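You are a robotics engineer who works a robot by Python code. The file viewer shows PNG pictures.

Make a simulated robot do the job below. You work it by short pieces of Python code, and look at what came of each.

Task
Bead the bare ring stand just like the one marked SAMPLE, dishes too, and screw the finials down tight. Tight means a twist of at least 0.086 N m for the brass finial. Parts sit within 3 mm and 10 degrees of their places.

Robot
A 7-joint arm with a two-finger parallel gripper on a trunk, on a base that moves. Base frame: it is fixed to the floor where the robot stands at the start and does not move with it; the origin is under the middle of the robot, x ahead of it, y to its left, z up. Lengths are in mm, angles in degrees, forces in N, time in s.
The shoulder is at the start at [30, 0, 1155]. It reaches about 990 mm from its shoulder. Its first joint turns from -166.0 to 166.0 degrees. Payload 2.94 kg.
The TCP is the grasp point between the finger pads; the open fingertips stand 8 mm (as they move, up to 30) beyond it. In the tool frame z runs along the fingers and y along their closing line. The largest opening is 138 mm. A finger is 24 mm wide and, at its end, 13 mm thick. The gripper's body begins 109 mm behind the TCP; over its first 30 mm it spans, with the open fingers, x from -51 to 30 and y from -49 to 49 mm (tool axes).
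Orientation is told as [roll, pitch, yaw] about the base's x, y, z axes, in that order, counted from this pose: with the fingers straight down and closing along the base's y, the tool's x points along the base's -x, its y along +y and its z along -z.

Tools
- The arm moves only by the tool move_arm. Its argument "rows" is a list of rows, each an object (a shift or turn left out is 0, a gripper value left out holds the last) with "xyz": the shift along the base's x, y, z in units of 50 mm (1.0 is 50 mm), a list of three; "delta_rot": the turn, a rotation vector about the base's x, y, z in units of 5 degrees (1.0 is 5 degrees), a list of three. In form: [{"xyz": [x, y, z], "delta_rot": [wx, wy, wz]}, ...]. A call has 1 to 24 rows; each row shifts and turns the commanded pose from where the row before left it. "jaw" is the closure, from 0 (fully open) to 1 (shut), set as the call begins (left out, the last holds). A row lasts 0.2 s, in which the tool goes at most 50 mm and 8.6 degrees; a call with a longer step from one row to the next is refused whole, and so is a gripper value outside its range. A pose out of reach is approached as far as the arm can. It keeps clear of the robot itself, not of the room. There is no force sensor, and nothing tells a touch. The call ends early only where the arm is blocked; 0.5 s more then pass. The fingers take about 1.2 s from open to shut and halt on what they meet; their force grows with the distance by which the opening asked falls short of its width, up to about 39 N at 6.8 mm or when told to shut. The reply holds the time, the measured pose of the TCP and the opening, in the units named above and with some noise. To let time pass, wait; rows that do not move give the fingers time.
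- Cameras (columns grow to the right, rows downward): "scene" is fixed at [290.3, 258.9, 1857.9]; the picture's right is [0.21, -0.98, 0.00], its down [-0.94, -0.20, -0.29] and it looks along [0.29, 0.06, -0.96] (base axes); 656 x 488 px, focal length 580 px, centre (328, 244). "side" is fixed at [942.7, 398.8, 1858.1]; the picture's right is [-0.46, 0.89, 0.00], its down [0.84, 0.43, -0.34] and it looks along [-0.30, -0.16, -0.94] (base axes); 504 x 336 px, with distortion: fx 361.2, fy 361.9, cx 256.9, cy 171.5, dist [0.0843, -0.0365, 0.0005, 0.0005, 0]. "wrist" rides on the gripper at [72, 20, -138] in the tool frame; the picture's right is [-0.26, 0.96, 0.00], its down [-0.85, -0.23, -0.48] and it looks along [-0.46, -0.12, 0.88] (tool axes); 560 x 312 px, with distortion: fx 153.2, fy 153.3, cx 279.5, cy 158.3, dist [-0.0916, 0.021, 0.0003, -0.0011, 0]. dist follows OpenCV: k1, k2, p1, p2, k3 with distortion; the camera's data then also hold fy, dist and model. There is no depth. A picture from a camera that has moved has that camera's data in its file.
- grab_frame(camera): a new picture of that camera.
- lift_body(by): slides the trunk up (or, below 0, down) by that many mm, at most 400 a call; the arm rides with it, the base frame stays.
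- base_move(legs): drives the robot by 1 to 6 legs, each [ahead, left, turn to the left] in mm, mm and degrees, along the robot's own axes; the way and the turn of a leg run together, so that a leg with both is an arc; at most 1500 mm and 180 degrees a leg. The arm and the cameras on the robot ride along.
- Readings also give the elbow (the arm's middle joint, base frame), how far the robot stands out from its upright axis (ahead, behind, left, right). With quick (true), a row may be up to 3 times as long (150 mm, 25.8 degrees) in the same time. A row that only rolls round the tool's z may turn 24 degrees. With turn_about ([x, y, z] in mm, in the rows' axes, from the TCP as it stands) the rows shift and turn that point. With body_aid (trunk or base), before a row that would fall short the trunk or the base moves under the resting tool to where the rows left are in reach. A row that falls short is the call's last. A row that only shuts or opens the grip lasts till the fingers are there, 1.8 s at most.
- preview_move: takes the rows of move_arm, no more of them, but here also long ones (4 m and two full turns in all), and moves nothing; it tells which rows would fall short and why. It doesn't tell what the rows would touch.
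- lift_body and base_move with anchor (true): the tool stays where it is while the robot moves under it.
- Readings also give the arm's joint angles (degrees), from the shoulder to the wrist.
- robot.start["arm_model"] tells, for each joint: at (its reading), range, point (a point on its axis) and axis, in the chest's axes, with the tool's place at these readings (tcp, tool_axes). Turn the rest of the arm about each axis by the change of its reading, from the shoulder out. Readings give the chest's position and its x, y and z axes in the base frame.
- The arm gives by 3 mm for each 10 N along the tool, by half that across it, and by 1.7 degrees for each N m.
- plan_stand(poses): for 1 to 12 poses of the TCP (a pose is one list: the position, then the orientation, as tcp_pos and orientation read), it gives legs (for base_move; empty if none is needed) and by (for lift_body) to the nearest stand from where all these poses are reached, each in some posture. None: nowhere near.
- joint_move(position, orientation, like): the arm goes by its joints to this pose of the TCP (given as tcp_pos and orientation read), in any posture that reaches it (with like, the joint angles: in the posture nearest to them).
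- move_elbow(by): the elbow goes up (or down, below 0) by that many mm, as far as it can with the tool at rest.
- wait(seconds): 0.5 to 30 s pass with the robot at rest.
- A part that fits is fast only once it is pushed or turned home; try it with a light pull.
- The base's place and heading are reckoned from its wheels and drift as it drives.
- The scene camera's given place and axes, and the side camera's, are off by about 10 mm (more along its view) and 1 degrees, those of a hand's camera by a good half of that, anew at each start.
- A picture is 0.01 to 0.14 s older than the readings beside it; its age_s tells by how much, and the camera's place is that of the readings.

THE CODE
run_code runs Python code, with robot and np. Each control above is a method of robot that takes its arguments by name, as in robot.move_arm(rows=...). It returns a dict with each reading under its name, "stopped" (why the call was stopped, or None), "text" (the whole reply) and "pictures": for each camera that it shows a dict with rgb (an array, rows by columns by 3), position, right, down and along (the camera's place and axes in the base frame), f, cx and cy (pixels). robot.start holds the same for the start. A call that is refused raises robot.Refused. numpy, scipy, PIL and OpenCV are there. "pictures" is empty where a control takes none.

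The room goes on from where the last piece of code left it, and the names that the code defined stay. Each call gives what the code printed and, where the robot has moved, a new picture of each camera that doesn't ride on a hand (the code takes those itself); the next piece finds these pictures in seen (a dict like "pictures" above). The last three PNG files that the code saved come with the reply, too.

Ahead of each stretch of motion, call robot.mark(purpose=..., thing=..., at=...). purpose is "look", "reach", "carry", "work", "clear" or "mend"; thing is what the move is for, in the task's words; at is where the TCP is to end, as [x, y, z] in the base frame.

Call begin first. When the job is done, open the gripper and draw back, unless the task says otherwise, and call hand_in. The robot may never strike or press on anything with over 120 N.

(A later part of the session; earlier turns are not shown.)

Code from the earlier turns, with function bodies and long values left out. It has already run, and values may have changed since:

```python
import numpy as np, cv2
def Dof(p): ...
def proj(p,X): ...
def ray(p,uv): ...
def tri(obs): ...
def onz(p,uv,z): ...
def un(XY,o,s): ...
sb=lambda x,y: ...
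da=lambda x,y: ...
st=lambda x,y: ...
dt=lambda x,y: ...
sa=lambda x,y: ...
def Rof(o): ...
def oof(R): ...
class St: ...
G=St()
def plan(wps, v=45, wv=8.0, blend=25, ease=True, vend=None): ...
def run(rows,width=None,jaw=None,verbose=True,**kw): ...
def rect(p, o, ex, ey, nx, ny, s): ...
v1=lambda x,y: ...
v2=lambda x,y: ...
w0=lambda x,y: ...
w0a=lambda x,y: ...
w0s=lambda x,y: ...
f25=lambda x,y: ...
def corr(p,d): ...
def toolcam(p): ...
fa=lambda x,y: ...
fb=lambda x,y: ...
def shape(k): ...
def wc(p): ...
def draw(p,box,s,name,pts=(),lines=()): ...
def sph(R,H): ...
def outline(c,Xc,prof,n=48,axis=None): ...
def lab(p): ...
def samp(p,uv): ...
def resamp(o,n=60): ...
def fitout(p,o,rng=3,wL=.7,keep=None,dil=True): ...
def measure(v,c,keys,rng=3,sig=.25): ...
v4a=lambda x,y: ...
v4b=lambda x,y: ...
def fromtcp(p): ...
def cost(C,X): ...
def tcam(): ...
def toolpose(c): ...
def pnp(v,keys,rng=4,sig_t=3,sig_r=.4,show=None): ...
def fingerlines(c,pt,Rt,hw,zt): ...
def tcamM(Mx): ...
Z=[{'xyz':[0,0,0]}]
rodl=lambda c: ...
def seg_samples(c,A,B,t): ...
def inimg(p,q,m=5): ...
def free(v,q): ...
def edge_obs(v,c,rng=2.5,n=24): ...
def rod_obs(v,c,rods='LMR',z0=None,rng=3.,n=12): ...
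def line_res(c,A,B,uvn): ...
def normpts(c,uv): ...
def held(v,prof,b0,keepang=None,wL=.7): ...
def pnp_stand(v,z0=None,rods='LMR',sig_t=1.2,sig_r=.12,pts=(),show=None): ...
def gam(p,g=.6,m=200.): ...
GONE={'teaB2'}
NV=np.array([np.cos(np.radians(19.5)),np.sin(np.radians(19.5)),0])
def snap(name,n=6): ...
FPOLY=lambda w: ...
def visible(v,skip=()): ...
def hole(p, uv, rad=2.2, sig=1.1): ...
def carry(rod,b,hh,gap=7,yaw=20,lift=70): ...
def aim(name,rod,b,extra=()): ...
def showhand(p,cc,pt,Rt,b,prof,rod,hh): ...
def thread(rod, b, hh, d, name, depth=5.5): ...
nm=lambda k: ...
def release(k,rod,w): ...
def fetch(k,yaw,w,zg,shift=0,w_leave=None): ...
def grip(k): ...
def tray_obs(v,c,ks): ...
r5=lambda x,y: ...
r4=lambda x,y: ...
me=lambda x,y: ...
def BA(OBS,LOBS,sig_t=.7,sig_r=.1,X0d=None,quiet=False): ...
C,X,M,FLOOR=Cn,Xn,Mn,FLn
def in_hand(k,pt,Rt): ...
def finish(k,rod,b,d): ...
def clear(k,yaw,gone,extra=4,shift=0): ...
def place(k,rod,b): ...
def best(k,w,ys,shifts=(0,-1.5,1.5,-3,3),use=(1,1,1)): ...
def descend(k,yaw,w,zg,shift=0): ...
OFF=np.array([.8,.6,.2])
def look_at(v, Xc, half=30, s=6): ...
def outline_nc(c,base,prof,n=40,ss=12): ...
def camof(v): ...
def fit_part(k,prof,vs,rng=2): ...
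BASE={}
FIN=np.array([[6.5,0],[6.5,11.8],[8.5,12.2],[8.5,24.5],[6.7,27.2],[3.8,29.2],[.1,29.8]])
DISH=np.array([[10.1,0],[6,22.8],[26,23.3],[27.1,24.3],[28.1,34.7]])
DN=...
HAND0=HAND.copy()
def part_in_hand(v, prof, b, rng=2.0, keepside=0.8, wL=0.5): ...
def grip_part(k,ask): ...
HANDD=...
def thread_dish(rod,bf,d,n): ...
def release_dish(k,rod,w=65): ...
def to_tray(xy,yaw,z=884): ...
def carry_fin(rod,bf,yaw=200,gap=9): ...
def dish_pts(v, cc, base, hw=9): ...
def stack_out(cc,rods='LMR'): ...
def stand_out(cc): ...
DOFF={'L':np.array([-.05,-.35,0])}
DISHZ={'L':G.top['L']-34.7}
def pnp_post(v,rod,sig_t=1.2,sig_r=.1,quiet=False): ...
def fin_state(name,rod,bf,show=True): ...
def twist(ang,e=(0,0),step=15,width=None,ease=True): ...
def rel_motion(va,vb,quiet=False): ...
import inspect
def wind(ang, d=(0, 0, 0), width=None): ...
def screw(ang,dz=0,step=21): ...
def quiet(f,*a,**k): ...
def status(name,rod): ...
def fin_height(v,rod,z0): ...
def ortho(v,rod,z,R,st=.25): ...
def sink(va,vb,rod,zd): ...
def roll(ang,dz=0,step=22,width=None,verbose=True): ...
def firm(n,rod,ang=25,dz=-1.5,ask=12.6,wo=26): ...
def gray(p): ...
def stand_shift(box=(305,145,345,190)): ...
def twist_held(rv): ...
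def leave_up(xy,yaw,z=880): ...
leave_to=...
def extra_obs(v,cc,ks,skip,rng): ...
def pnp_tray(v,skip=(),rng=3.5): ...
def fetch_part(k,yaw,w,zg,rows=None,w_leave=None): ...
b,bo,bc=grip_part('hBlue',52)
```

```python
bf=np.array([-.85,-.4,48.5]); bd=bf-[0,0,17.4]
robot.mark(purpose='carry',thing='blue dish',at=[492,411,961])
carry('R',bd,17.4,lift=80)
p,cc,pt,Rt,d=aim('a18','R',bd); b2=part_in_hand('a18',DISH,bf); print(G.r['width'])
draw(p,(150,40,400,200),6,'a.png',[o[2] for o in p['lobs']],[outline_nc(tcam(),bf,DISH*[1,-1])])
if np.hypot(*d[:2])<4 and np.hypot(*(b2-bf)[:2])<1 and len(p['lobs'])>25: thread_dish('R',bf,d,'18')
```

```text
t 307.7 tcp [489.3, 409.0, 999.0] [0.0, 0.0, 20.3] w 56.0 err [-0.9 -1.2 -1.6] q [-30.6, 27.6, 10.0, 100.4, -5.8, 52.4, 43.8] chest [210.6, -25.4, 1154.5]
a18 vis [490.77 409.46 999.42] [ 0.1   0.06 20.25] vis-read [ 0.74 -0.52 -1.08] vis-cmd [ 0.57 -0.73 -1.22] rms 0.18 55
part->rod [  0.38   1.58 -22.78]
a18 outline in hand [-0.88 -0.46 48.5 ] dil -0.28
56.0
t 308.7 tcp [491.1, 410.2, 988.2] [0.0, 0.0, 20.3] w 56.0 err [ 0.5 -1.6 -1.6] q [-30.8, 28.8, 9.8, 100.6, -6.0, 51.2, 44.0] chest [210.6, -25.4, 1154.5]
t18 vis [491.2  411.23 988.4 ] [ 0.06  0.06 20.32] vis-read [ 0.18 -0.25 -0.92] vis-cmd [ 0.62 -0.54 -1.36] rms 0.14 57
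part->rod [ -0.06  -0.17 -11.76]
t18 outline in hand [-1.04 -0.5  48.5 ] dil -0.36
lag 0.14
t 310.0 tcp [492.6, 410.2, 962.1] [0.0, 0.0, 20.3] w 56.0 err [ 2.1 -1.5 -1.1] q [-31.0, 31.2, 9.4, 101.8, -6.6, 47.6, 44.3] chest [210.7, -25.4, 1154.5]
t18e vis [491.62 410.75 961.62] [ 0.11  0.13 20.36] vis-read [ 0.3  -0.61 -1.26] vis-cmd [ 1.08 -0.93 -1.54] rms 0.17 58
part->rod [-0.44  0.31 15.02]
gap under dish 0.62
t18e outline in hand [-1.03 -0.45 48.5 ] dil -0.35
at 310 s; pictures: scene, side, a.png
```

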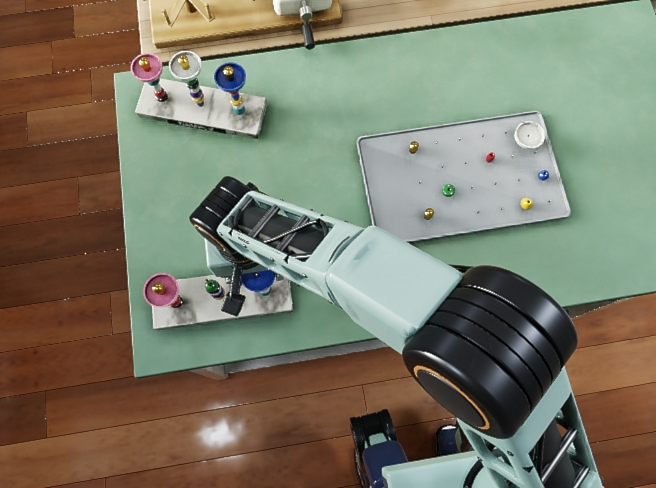

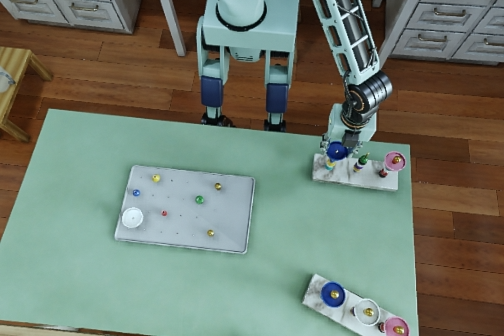

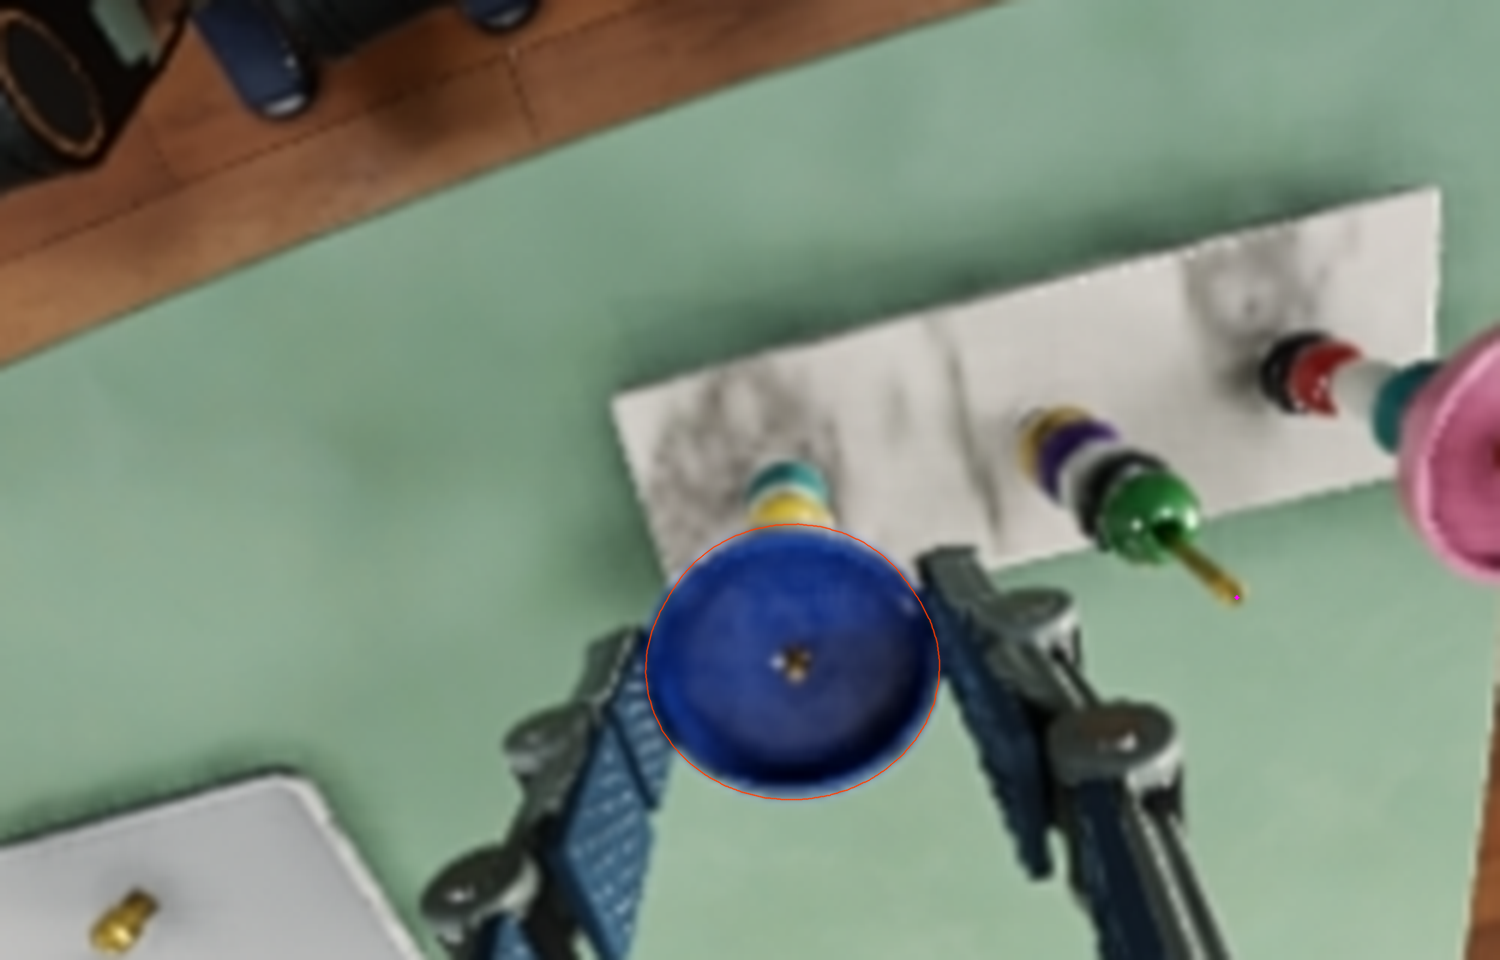

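```python
def let_go_dish(k,rod,n,w=65):
    robot.mark(purpose='clear',thing=DN[k],at=(G.cp+[0,0,30]).round().tolist())
    run(Z,width=w); DISHZ[rod]=G.top[rod]; G.top[rod]+=34.7
    p=snap('r'+n,8); cc,pt,Rt=pnp_stand('r'+n,{k:G.top[k]+12 for k in 'LMR'}); base=np.r_[X['rod%s_top'%rod][:2],DISHZ[rod]]
    P,q=dish_pts('r'+n,cc,base,w/2); DOFF[rod]=np.r_[(P-base)[:2],0]
    draw(p,(150,40,400,200),6,'c.png',[],[outline_nc(cc,base,DISH)])
    if np.hypot(*DOFF[rod][:2])>1.8: raise RuntimeError('dish off')
def leave_up(xy,yaw,z=880,up=48):
    R=Rof([0,0,yaw]); t=np.array([xy[0],xy[1],z])-OFF; w1=G.cp+[0,0,up]; w2=G.cp+NV*75+[0,-20,up+4]
    dv=t-w2; dv[2]=0; w3=t-dv/np.linalg.norm(dv)*25+[0,0,30]
    return plan([(w1,G.cR),(w2,G.cR),(w3,R),(t,R)],blend=20)
let_go_dish('hBlue','R','18',66)
fetch_part('hWhite',20,66,853,rows=leave_up(BASE['hWhite'],20,884,40))
b,bo,bc=grip_part('hWhite',52); print(b,bo,bc)
```

```text
t 310.8 tcp [492.6, 410.2, 962.2] [0.0, 0.0, 20.3] w 66.0 err [ 2.1 -1.5 -1. ] q [-31.0, 31.2, 9.4, 101.8, -6.5, 47.6, 44.3] chest [210.6, -25.4, 1154.5]
r18 vis [491.7  410.71 961.61] [ 0.11  0.11 20.34] vis-read [ 0.38 -0.65 -1.31] vis-cmd [ 1.15 -0.96 -1.55] rms 0.18 58
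r18 dish off the rod [-0.18 -0.35] dil -0.4 n 54
t 315.0 tcp [891.1, -21.9, 883.4] [0.1, 0.1, 20.3] w 66.0 err [-0.4  0.1 -0.4] q [23.4, 61.1, 3.5, 58.6, -3.5, 60.5, -19.3] chest [210.6, -25.4, 1154.5]
h19 vis [891.17 -23.08 883.33] [ 0.06  0.14 20.26] vis-cmd [-0.33 -1.08 -0.47] med 0.33 max 0.7 ['grnR', 'yelB', 'bluO', 'redV', '^grnR', '^yelB', '^bluO', '^redV', '@fin1']
target px off [-0.22  0.09  0.16]
t 316.2 tcp [892.8, -20.2, 852.3] [0.0, 0.0, 20.3] w 66.0 err [ 0.2 -0.1 -1.2] q [23.0, 64.2, 3.3, 57.7, -3.5, 58.2, -18.9] chest [210.5, -25.4, 1154.5]
g19 vis [892.91 -19.75 853.46] [ 0.01  0.09 20.32] vis-cmd [ 0.3   0.39 -0.02] med 0.3 max 0.6 ['grnR', 'bluO', 'redV', '^grnR', '^bluO', '^redV', '@fin1']
t 316.7 tcp [892.8, -20.2, 852.6] [0.0, 0.0, 20.3] w 55.9 err [ 0.2 -0.1 -0.9] q [23.0, 64.2, 3.3, 57.7, -3.5, 58.2, -19.0] chest [210.6, -25.4, 1154.5]
c19 vis [892.96 -19.85 853.69] [ 0.01  0.07 20.3 ] vis-cmd [0.34 0.29 0.21] med 0.28 max 0.4 ['grnR', 'bluO', 'redV', '^grnR', '^bluO', '^redV', '@fin1']
foot in hand, map [ 1.1  -1.24 50.47]
g19 outline in hand [ 2.5  -3.13 50.47] dil -0.5
c19 outline in hand [ 2.96 -0.57 50.47] dil -0.6
hole [ 0.15 -1.66 26.27] 0.28
hole [ 0.2  -0.43 26.27] 0.28
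[ 1.096 -0.2   50.473] [ 2.505 -3.127 50.473] [ 2.959 -0.568 50.473]
at 317 s; pictures: scene, side, c.png, a.png, b.png
```

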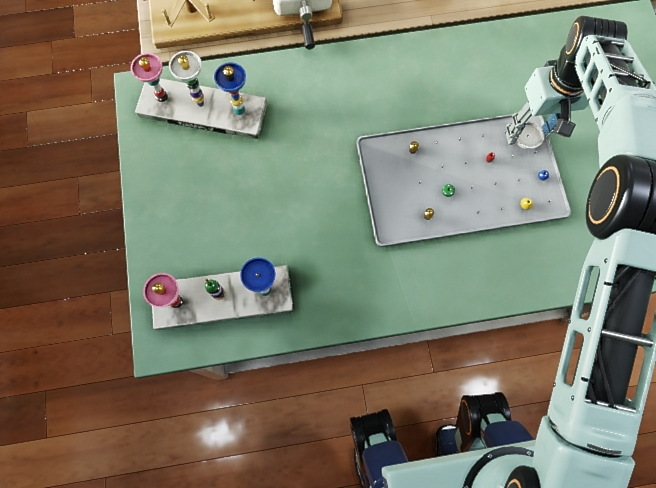

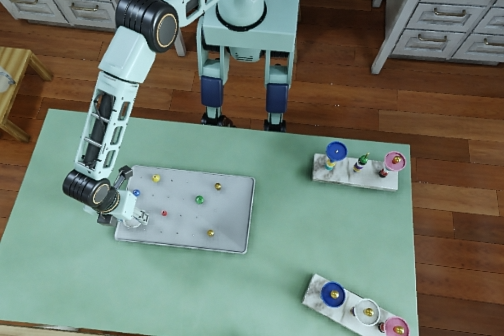

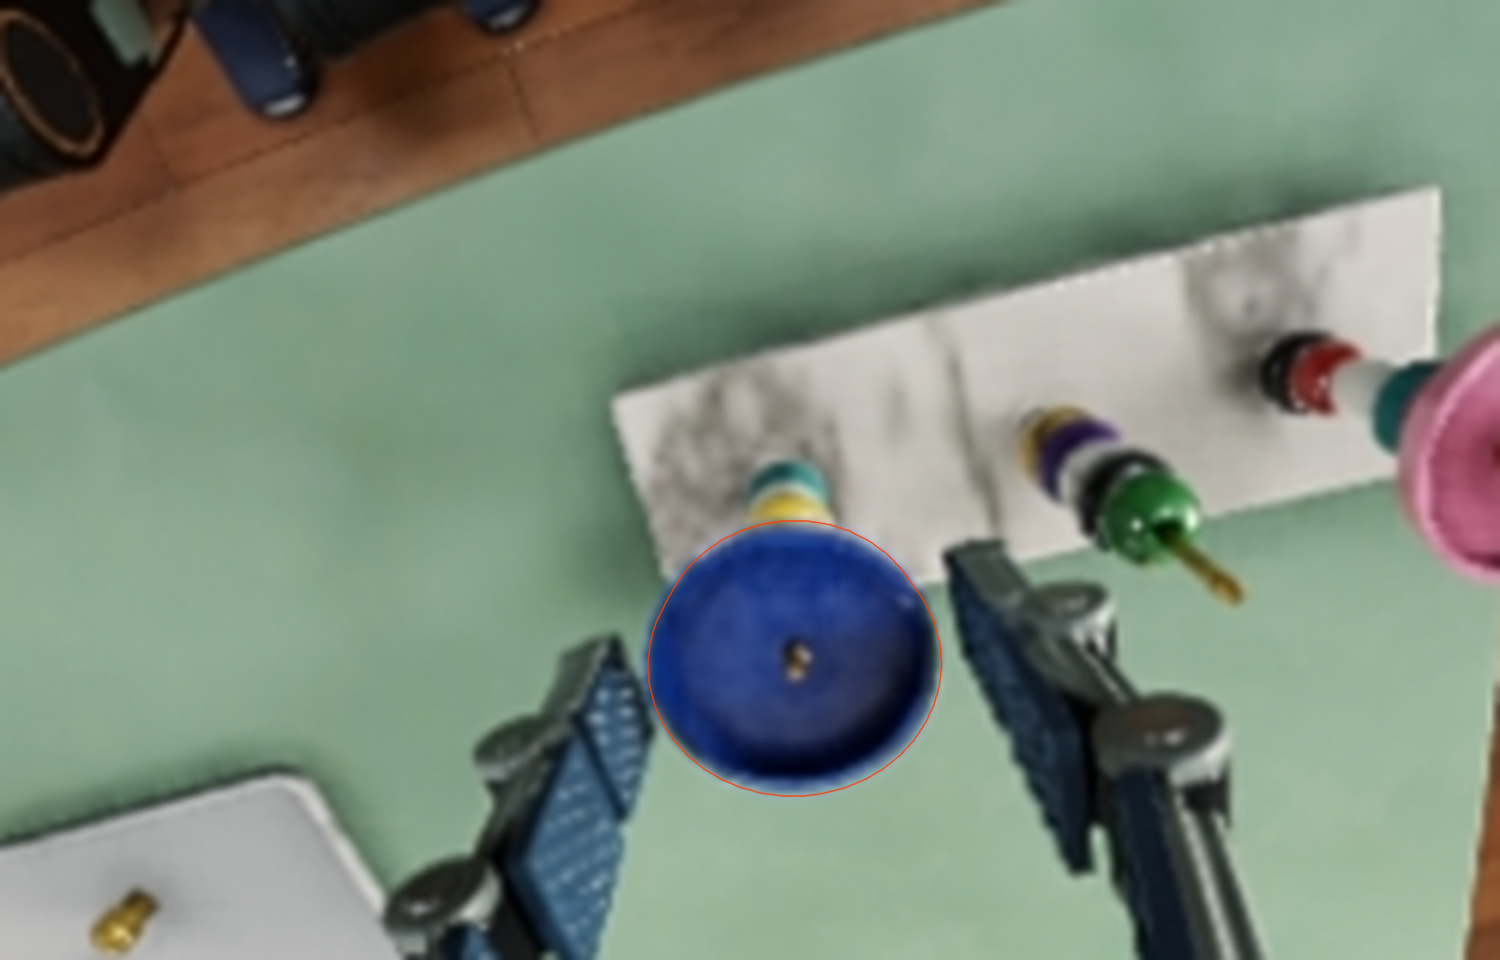

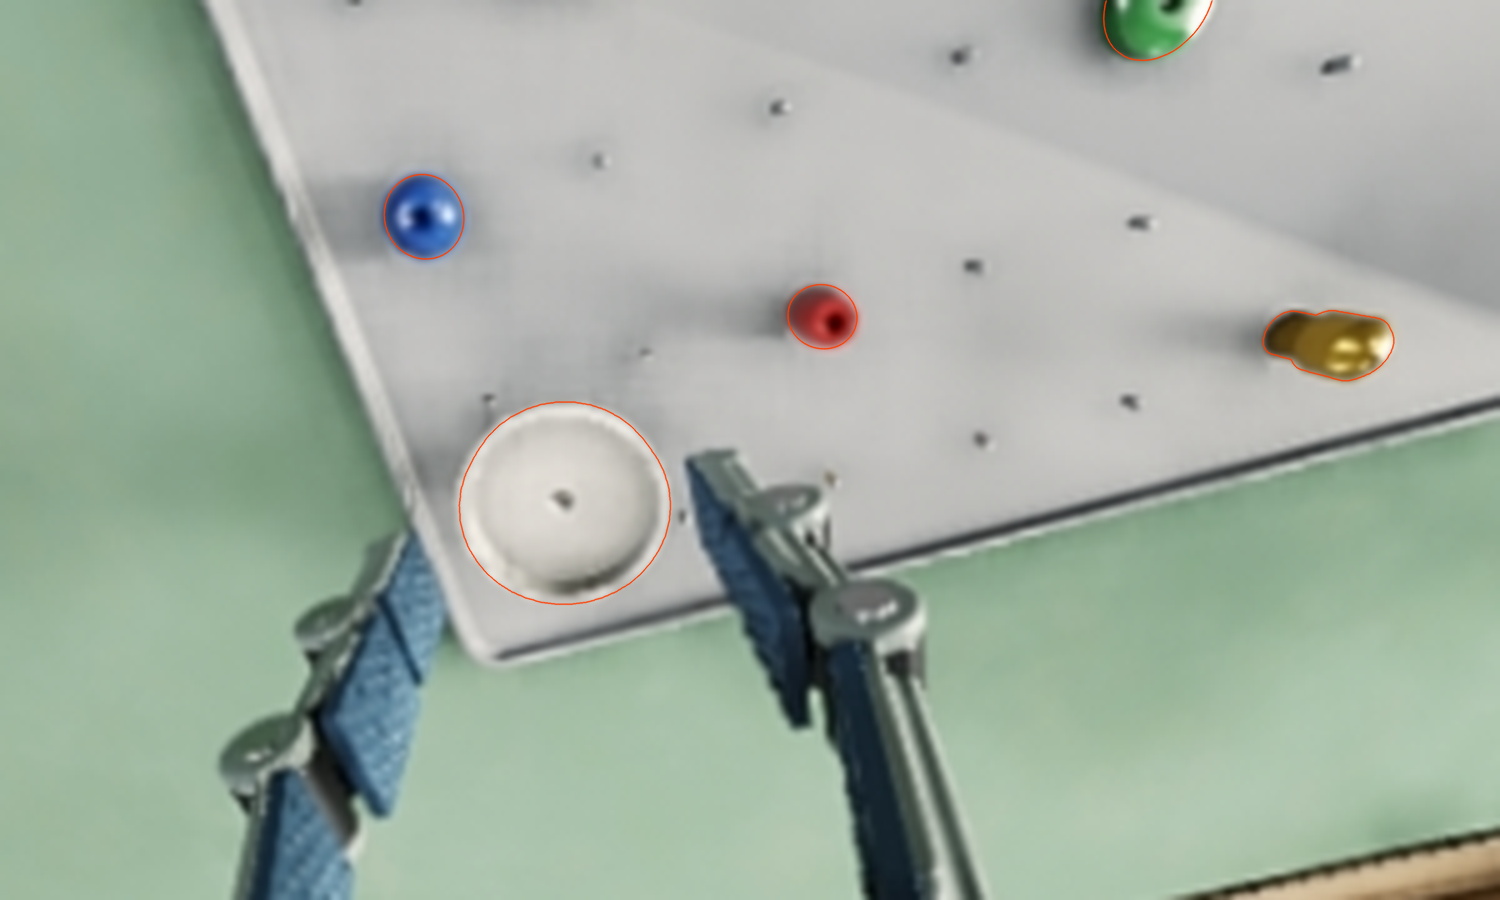

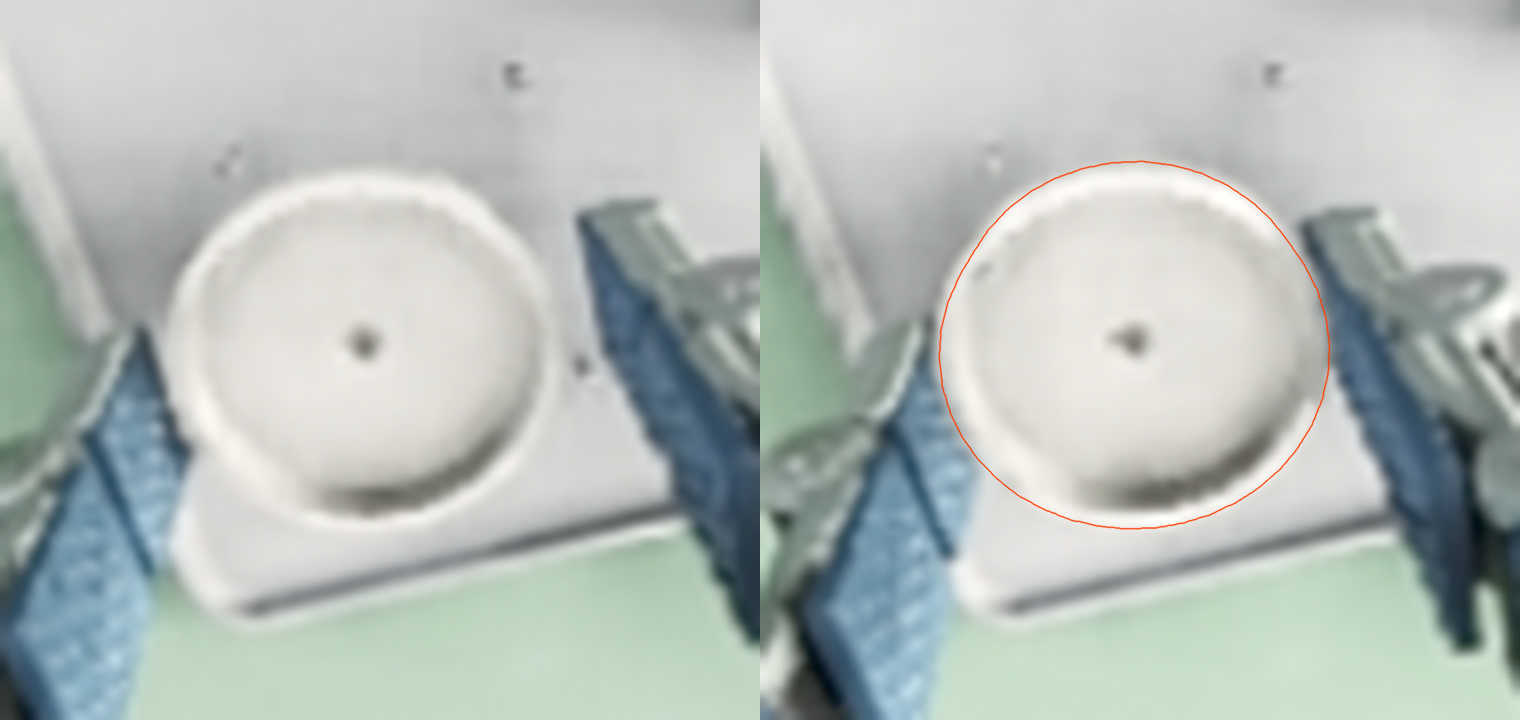

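```python
bf=np.array([1.1,-.4,50.5]); bd=bf-[0,0,17.4]
robot.mark(purpose='carry',thing='white dish',at=[465,486,976])
carry('M',bd,17.4,lift=80)
p,cc,pt,Rt,d=aim('a19','M',bd); b2=part_in_hand('a19',DISH,bf); print(G.r['width'])
t=tcam(); h,sc=hole(p,proj(t,bf-[0,0,24.2])[0],2.,1.2); print('hole',onz(t,h,bf[2]-24.2).round(2),round(sc,2))
draw(p,(150,40,400,200),6,'a.png',[o[2] for o in p['lobs']],[outline_nc(tcam(),bf,DISH*[1,-1])]+[outline_nc(cc,np.r_[X['rod%s_top'%r][:2],DISHZ[r]]+DOFF[r],DISH) for r in 'LR'])
quiet(pnp_post,'a19','L'); print(toolpose(p['cc'])[0])
```

```text
t 321.1 tcp [464.7, 487.9, 1014.7] [0.0, 0.1, 20.3] w 55.9 err [-0.7  1.6 -0.1] q [-37.7, 34.7, 10.3, 85.8, -6.7, 60.1, 50.4] chest [210.8, -25.2, 1154.7]
a19 vis [ 465.06  487.79 1014.37] [ 0.    0.05 20.31] vis-read [-0.43  0.59 -0.4 ] vis-cmd [-0.3   1.5  -0.47] rms 0.16 35
part->rod [  1.22  -0.59 -23.54]
a19 outline in hand [ 2.97 -0.68 50.5 ] dil -0.64
55.9
hole [ 0.12 -0.13 26.3 ] 0.56
[ 465.107  487.654 1014.318]
at 321 s; pictures: scene, side, a.png
```

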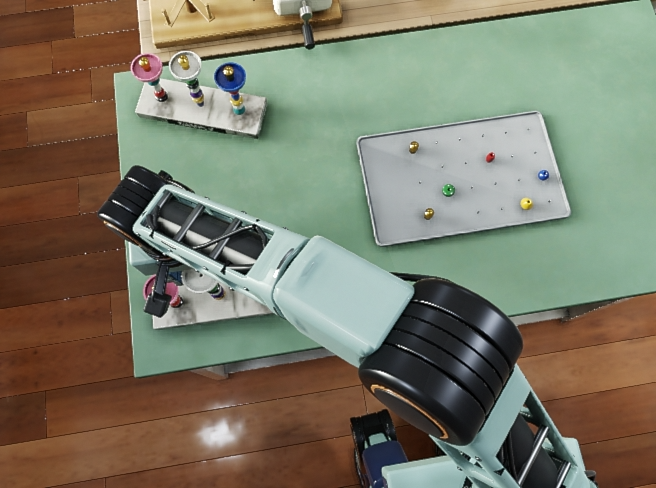

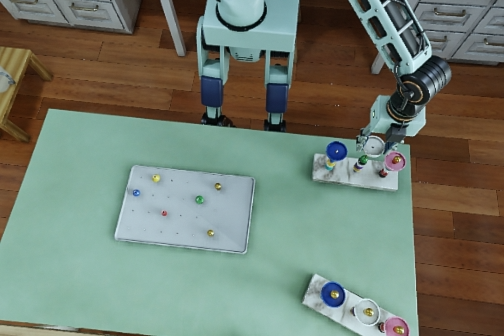

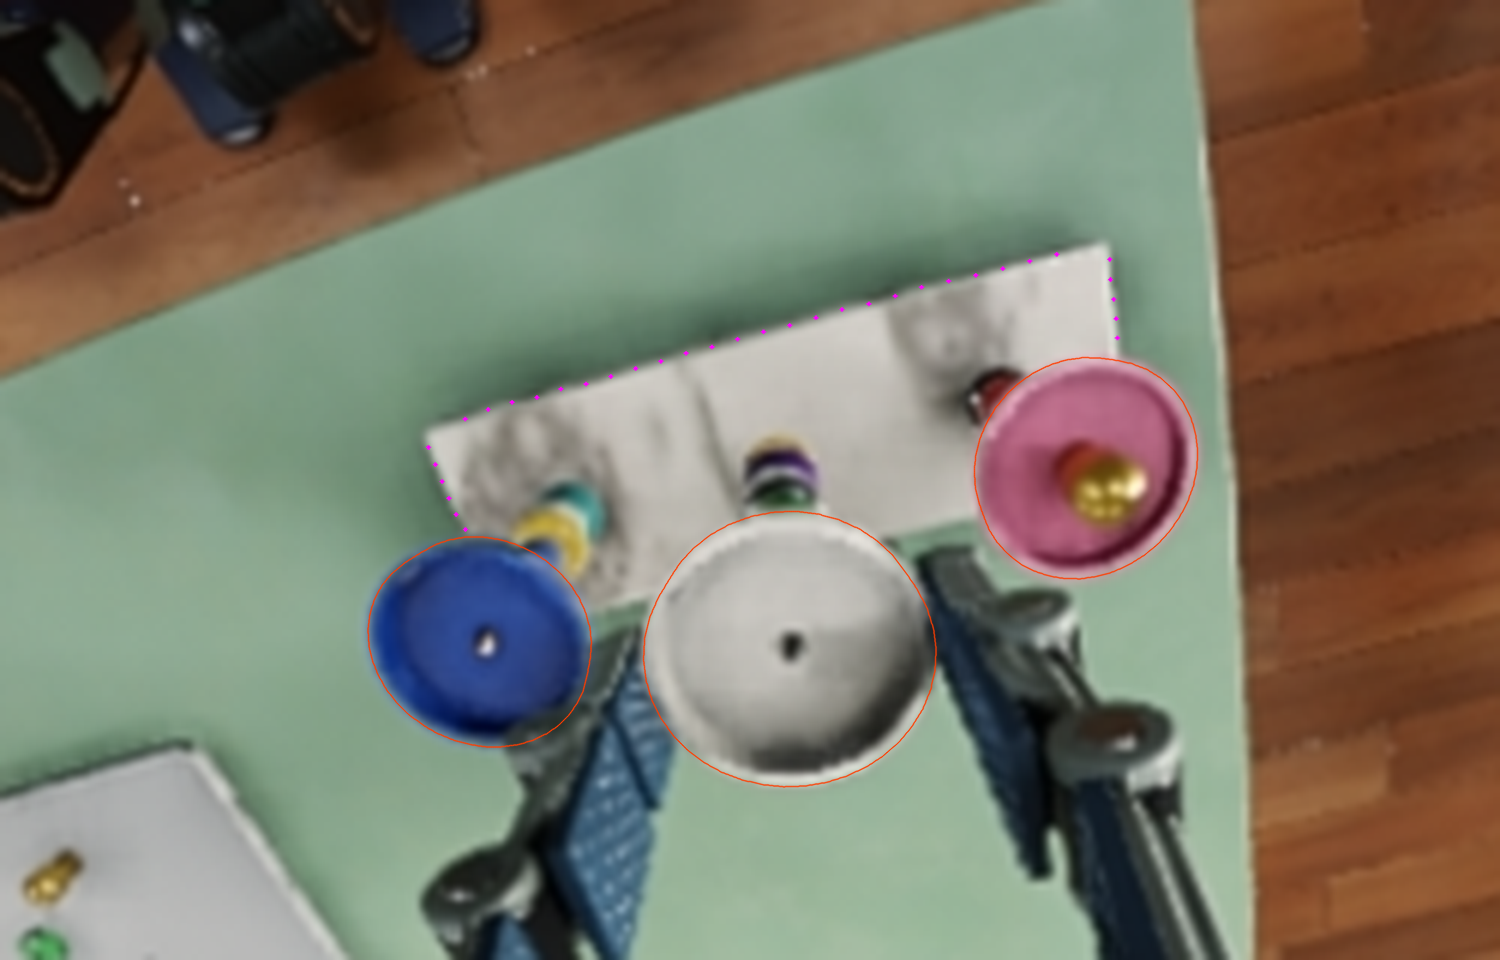

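```python
def holex(v): 
    t=tcam(); h,sc=hole(G.views[v],proj(t,bf-[0,0,24.2])[0],2.,1.2); return onz(t,h,bf[2]-24.2)[:2]
h0=holex('a19'); rod='M'
run(plan([(G.cp+[d[0],d[1],-2.5],G.cR),(G.cp+[d[0],d[1],d[2]+17.4-5.5],G.cR)],v=5,blend=1))
p,cc,pt,Rt,d2=aim('t19',rod,bd); lag=d2[2]+17.4-5.5; h1=holex('t19'); print('lag',round(lag,2),h0,h1)
draw(p,(150,40,400,200),6,'a.png',[o[2] for o in p['lobs']],[outline_nc(tcam(),bf,DISH*[1,-1])])
if lag<-1.6 or np.hypot(*d2[:2])>1.6 or np.hypot(*(h1-h0))>1.: raise RuntimeError('check')
dz=G.top[rod]+.8+bf[2]-pt[2]; m=.6*d2[:2]
run(plan([(G.cp+[m[0],m[1],-8],G.cR),(G.cp+[m[0],m[1],dz],G.cR)],v=9,blend=3))
p,cc,pt,Rt,d3=aim('t19e',rod,bd); print('gap under dish',round((pt+Rt@bf)[2]-G.top[rod],2),holex('t19e'))
draw(p,(150,40,400,200),6,'a.png',[],[outline_nc(tcam(),bf,DISH*[1,-1])])
```

```text
t 322.1 tcp [465.9, 486.0, 1003.3] [0.1, 0.0, 20.3] w 55.9 err [-0.7  0.3  0.1] q [-37.4, 35.3, 10.2, 86.8, -6.8, 58.4, 50.1] chest [210.6, -25.2, 1154.7]
t19 vis [ 466.68  486.59 1003.85] [ 0.13  0.   20.34] vis-read [0.03 0.18 0.34] vis-cmd [0.1  0.9  0.65] rms 0.16 35
part->rod [ -0.4    0.53 -13.01]
lag -1.11 [ 0.116 -0.134] [ 0.126 -0.121]
t 324.1 tcp [465.8, 485.6, 977.2] [0.0, 0.0, 20.3] w 55.9 err [-0.5 -0.4  1.8] q [-37.8, 37.5, 9.8, 87.9, -7.2, 55.2, 50.5] chest [210.6, -25.4, 1154.7]
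t19e vis [466.31 486.79 976.82] [ 0.01 -0.01 20.31] vis-read [-0.16  0.4   0.75] vis-cmd [-0.02  0.78  1.47] rms 0.21 35
part->rod [-0.07  0.39 14.02]
gap under dish 1.62 [ 0.874 -1.286]
at 324 s; pictures: scene, side, a.png
```

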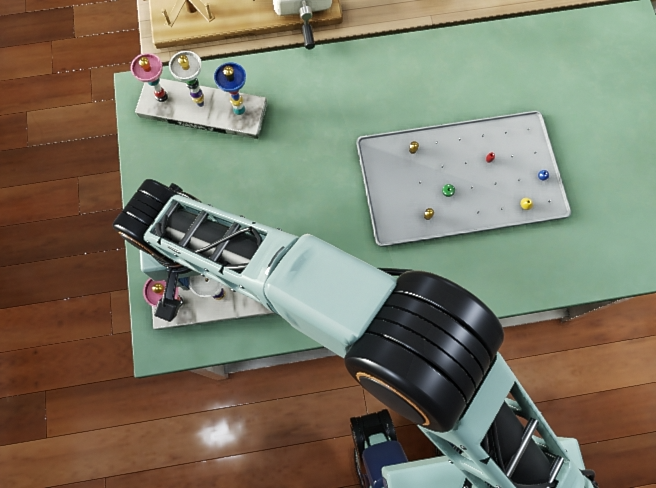

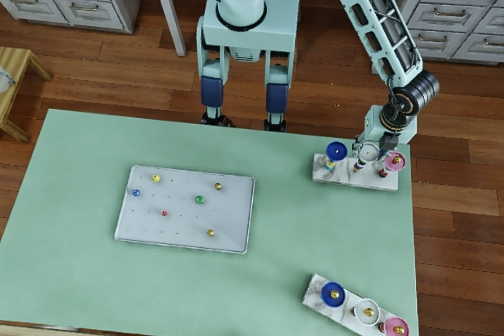

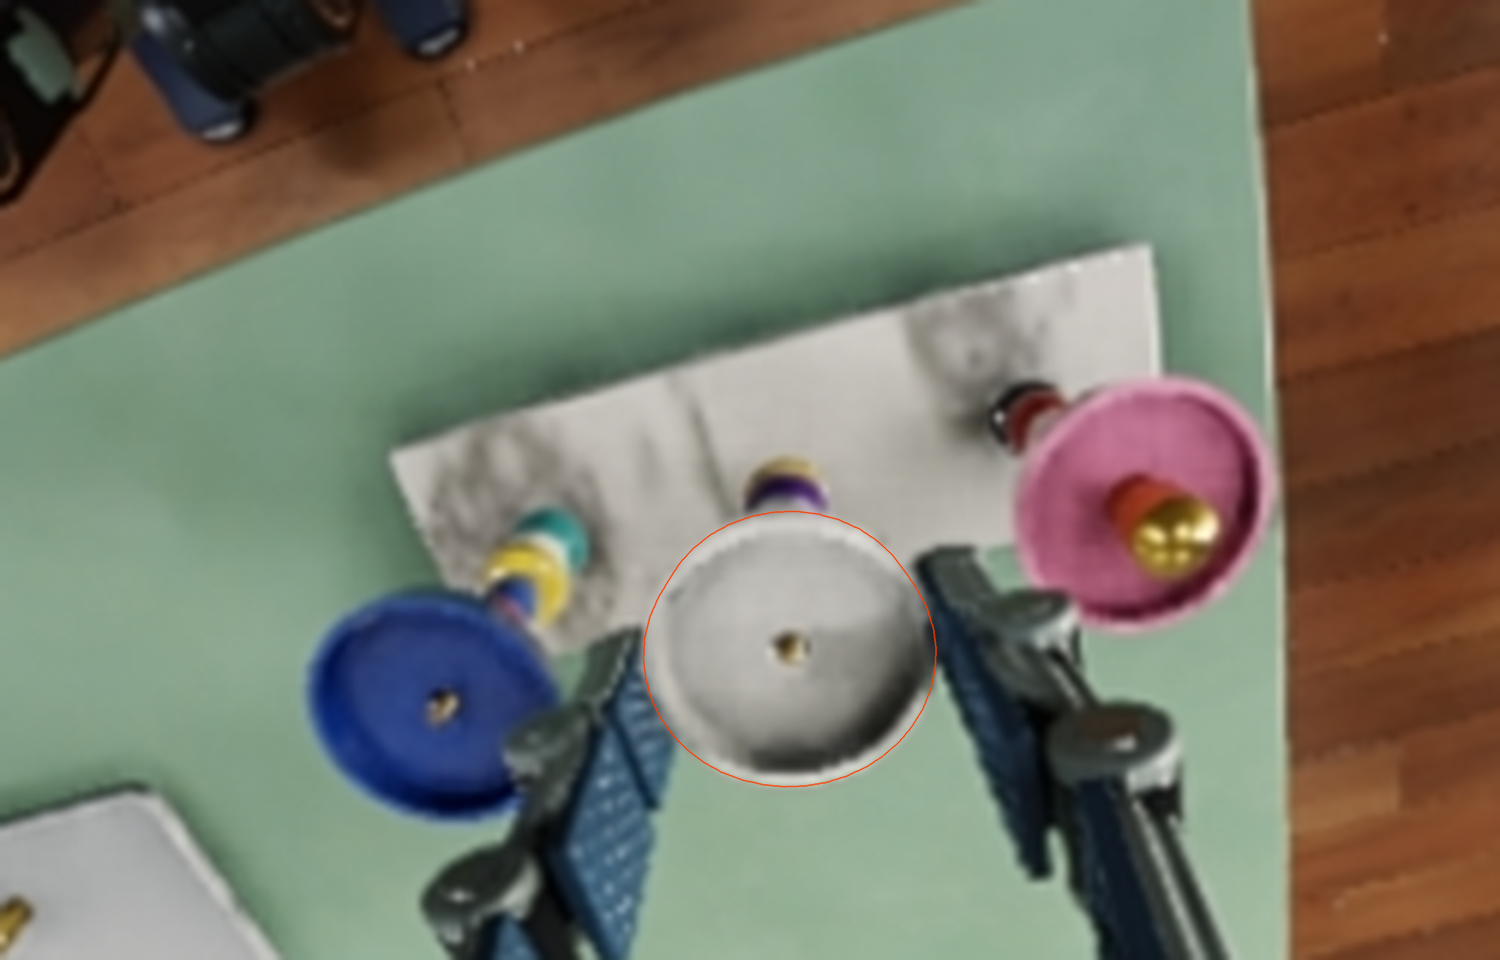

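```python
robot.mark(purpose='clear',thing='white dish',at=(G.cp+[0,0,30]).round().tolist())
run(Z,width=64); DISHZ['M']=G.top['M']; G.top['M']+=34.7; DOFF['M']=np.zeros(3)
p=snap('r19',8); cc,pt,Rt=pnp_stand('r19',{k:G.top[k]+12 for k in 'LMR'}); base=np.r_[X['rodM_top'][:2],DISHZ['M']]
dish_pts('r19',cc,base,32); draw(p,(150,40,400,200),6,'c.png',[],[outline_nc(cc,base,DISH)])
print([(y,np.round(clear('fin3',y,GONE,5),1).tolist()) for y in range(90,151,15)])
rows=leave_up(BASE['fin3'],115,884,40); print(len(rows),robot.preview_move(rows=rows)['text'])
HAND=HAND0
fetch_part('fin3',115,27,847,rows=rows,w_leave=64)
draw(gam(G.views['g20'],.7,230),(245,105,320,180),10,'b.png',[],[outline_nc(G.views['g20']['cc'],BASE['fin3'],FIN)]); pt,Rt=toolpose(G.views['g20']['cc']); print(Rt.T@(BASE['fin3']-pt))
```

```text
t 324.7 tcp [465.8, 485.6, 977.2] [0.0, 0.0, 20.3] w 63.5 err [-0.5 -0.4  1.8] q [-37.8, 37.5, 9.8, 87.9, -7.2, 55.2, 50.5] chest [210.6, -25.4, 1154.7]
r19 vis [466.28 486.78 976.85] [ 0.01 -0.01 20.33] vis-read [-0.19  0.41  0.78] vis-cmd [-0.05  0.77  1.5 ] rms 0.22 36
r19 dish off the rod [-3.   -1.63] dil -0.57 n 53
[(90, [24.6, 10.3, 78.6]), (105, [27.2, 11.7, 77.6]), (120, [32.5, 11.2, 78.5]), (135, [39.0, 10.3, 74.8]), (150, [42.0, 11.3, 69.6])]
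18 every row is in reach
t 328.8 tcp [695.7, 142.8, 884.7] [0.2, -0.3, 115.6] w 63.5 err [-1.7  0.2  0.9] q [22.2, 40.8, 25.9, 105.5, -26.1, 39.9, -75.8] chest [210.6, -25.4, 1154.1]
h20 vis [696.78 142.   884.11] [  0.23  -0.25 115.53] vis-cmd [-0.62 -0.6   0.31] med 0.16 max 0.3 ['grnR', 'redV', '^grnR', '^redV', '@fin1']
target px off [-0.13 -0.03 -0.15]
t 329.9 tcp [697.8, 143.0, 848.4] [0.2, -0.4, 115.6] w 27.0 err [-0.9 -0.7  1.7] q [20.3, 45.2, 23.4, 104.8, -28.2, 36.1, -74.2] chest [210.6, -25.4, 1154.1]
g20 vis [698.45 142.96 847.34] [  0.19  -0.28 115.56] vis-cmd [-0.3  -0.7   0.65] med 0.14 max 0.4 ['grnR', 'redV', '^grnR', '^redV', '@fin1']
[-0.105 -0.03  44.129]
at 330 s; pictures: scene, side, c.png, a.png, b.png
```

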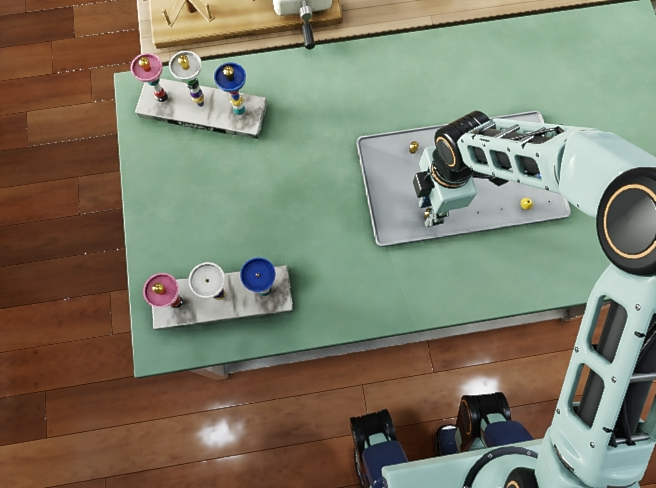

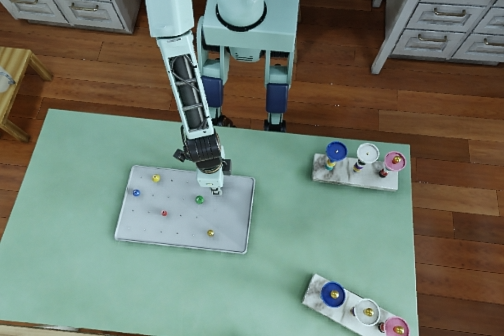

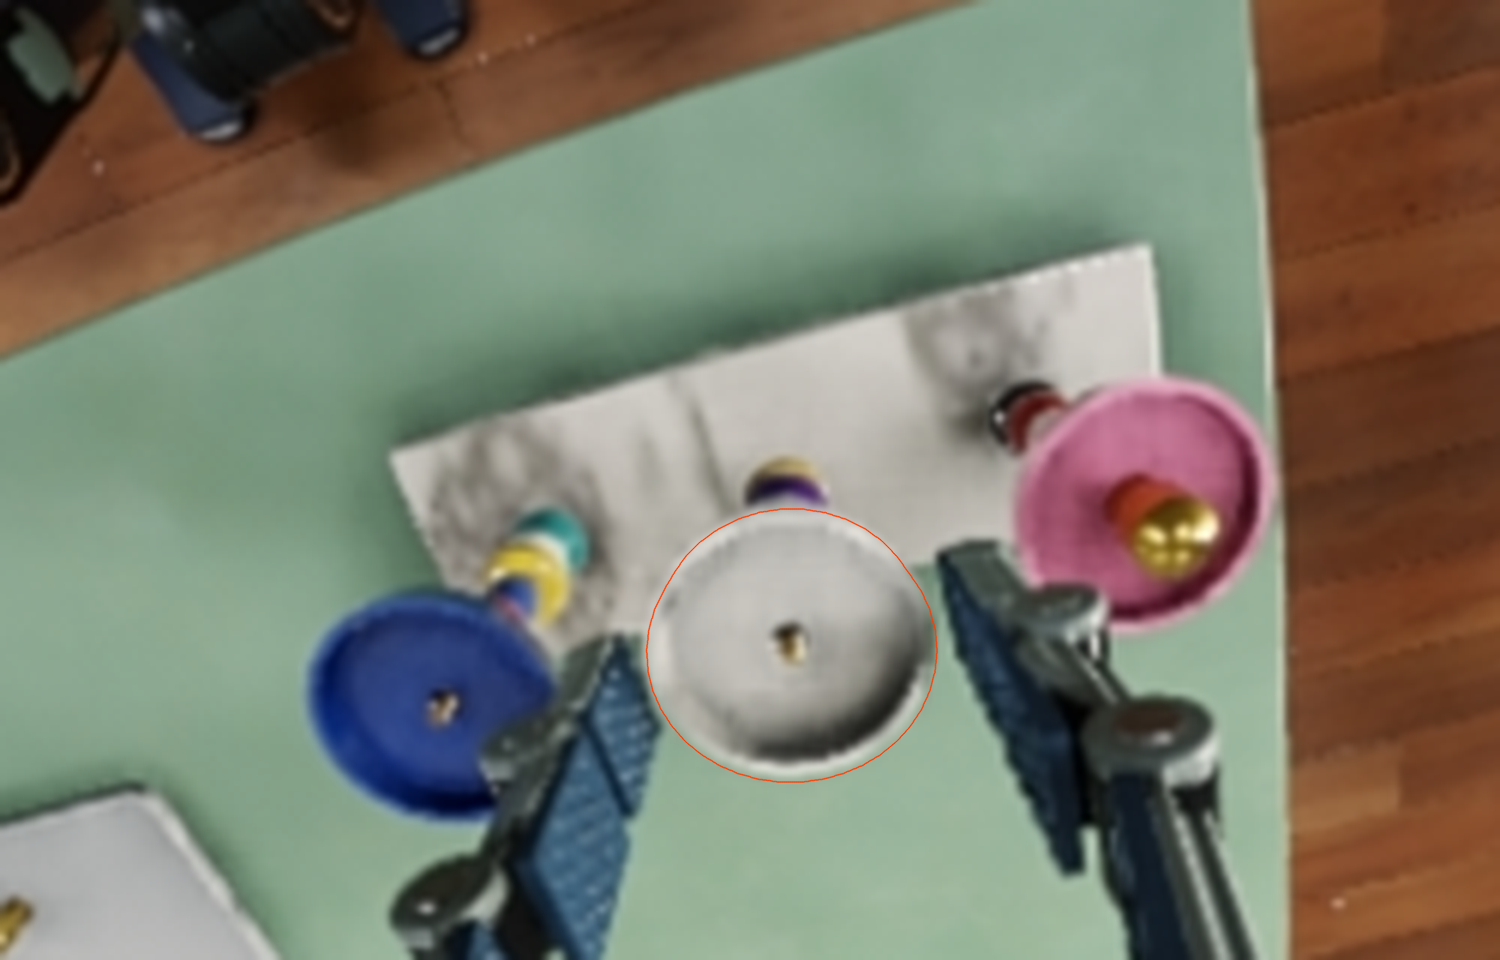

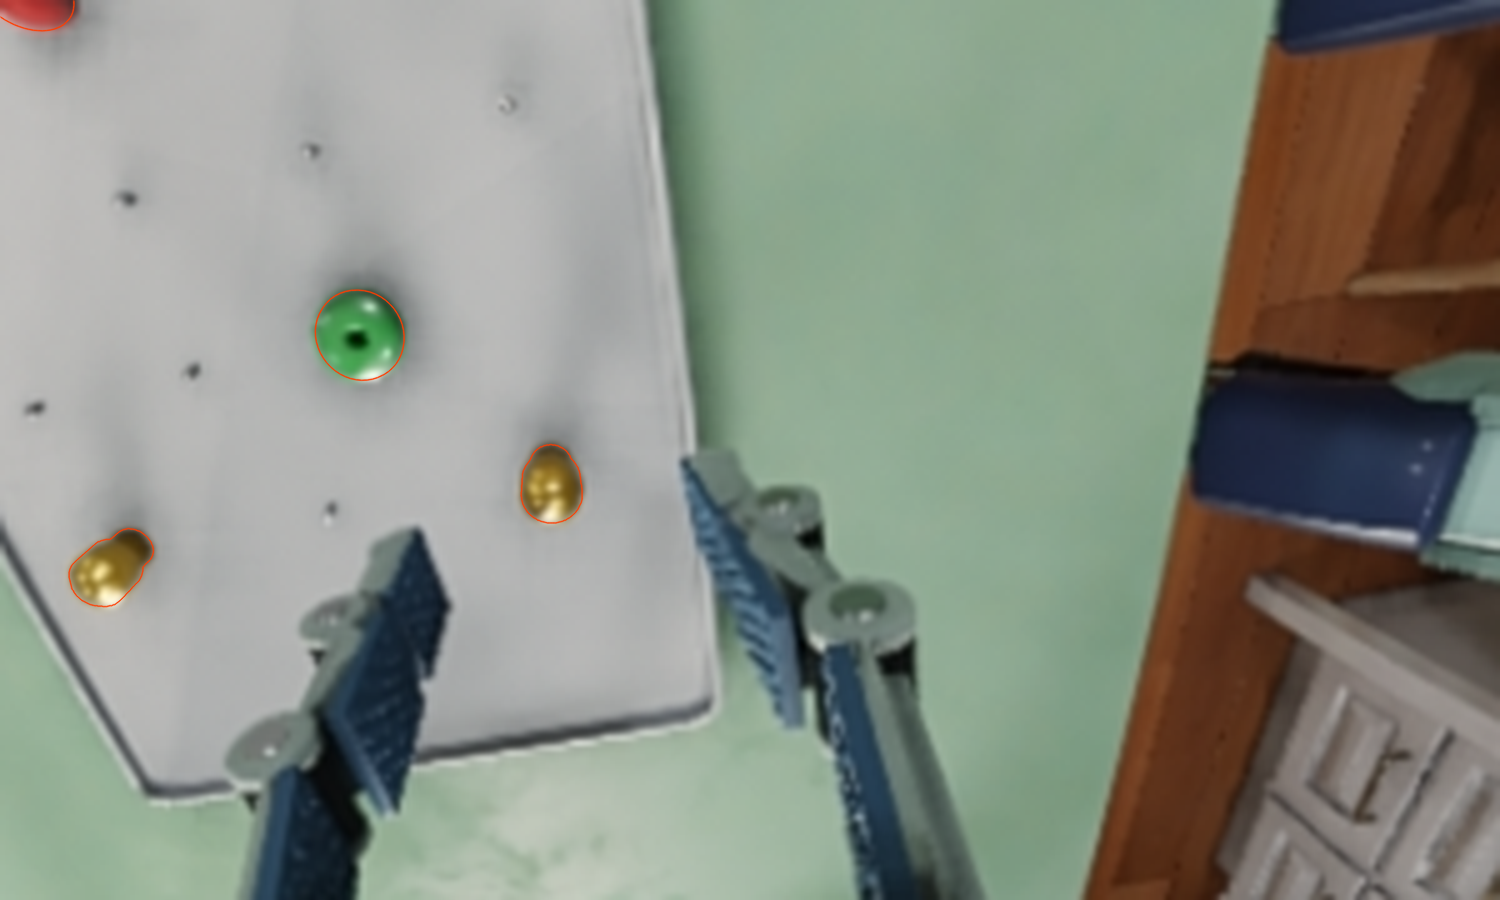

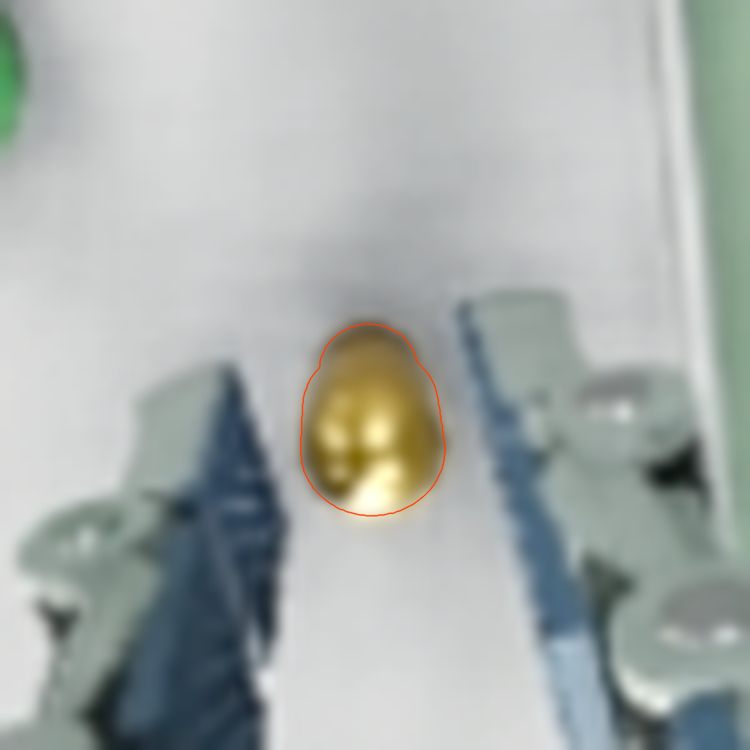

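```python
src=inspect.getsource(pnp_post).replace("for r_ in DISHZ:","for r_ in [x for x in DISHZ if x!='M']:"); exec(src)
b,bo,bc=grip_part('fin3',13.5); print(b,bo,bc)
if abs(G.r['width']-18)>.8: raise RuntimeError('width')
bf=np.array([(b[0]+bo[0]+bc[0])/3,-.1,b[2]]); print(bf)
robot.mark(purpose='carry',thing='brass finial',at=[492,411,985])
carry_fin('R',bf,yaw=238,gap=9)
p,cc,pt,Rt=fin_state('k0','R',bf); print(G.r["joints allow a turn about the tool's z of"])
draw(p,(130,20,430,220),5,'c.png',[o[2] for o in p['lobs']]+[proj(cc,X['rod%s_top'%r])[0] for r in 'MR'],[outline_nc(cc,np.r_[X['rod%s_top'%r][:2],DISHZ[r]]+DOFF[r],DISH) for r in 'LMR'])
```

```text
t 330.7 tcp [697.8, 143.0, 848.6] [0.2, -0.3, 115.6] w 17.9 err [-0.9 -0.7  1.9] q [20.3, 45.2, 23.4, 104.8, -28.3, 36.0, -74.1] chest [210.6, -25.4, 1154.0]
c20 vis [698.13 143.02 847.64] [  0.17  -0.21 115.59] vis-cmd [-0.62 -0.64  0.94] med 0.22 max 0.5 ['grnR', 'redV', '^grnR', '^redV', '@fin1']
foot in hand, map [ 0.04 -0.28 44.42]
g20 outline in hand [-0.27 -0.   44.42] dil -0.14
c20 outline in hand [-0.01  0.03 44.42] dil -0.06
[ 0.036 -0.2   44.424] [-0.267 -0.001 44.424] [-0.01   0.034 44.424]
[-0.081 -0.1   44.424]
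19 every row is in reach
t 335.1 tcp [489.9, 408.5, 998.4] [0.0, 0.1, -121.5] w 17.9 err [-1.4 -1.6 -0.2] q [4.7, 42.5, 61.0, 100.6, -41.6, 62.7, -147.0] chest [210.6, -25.4, 1154.7]
k0 vis [491.36 410.48 999.53] [  -0.05    0.1  -121.46] vis-cmd [0.1  0.36 0.96] dyaw 0.54 rms 0.19 15 dish res [[0.1, -0.2], [0.1, 0.2]]
k0 outline in hand [ 0.25 -0.57 44.42] dil -0.09
  foot - rod top [-0.79 -0.45  9.57] foot above dish floor 16.91 q7 -147.0 w 17.9
[360.0, -40.0]
at 335 s; pictures: scene, side, b.png, a.png, c.png
```

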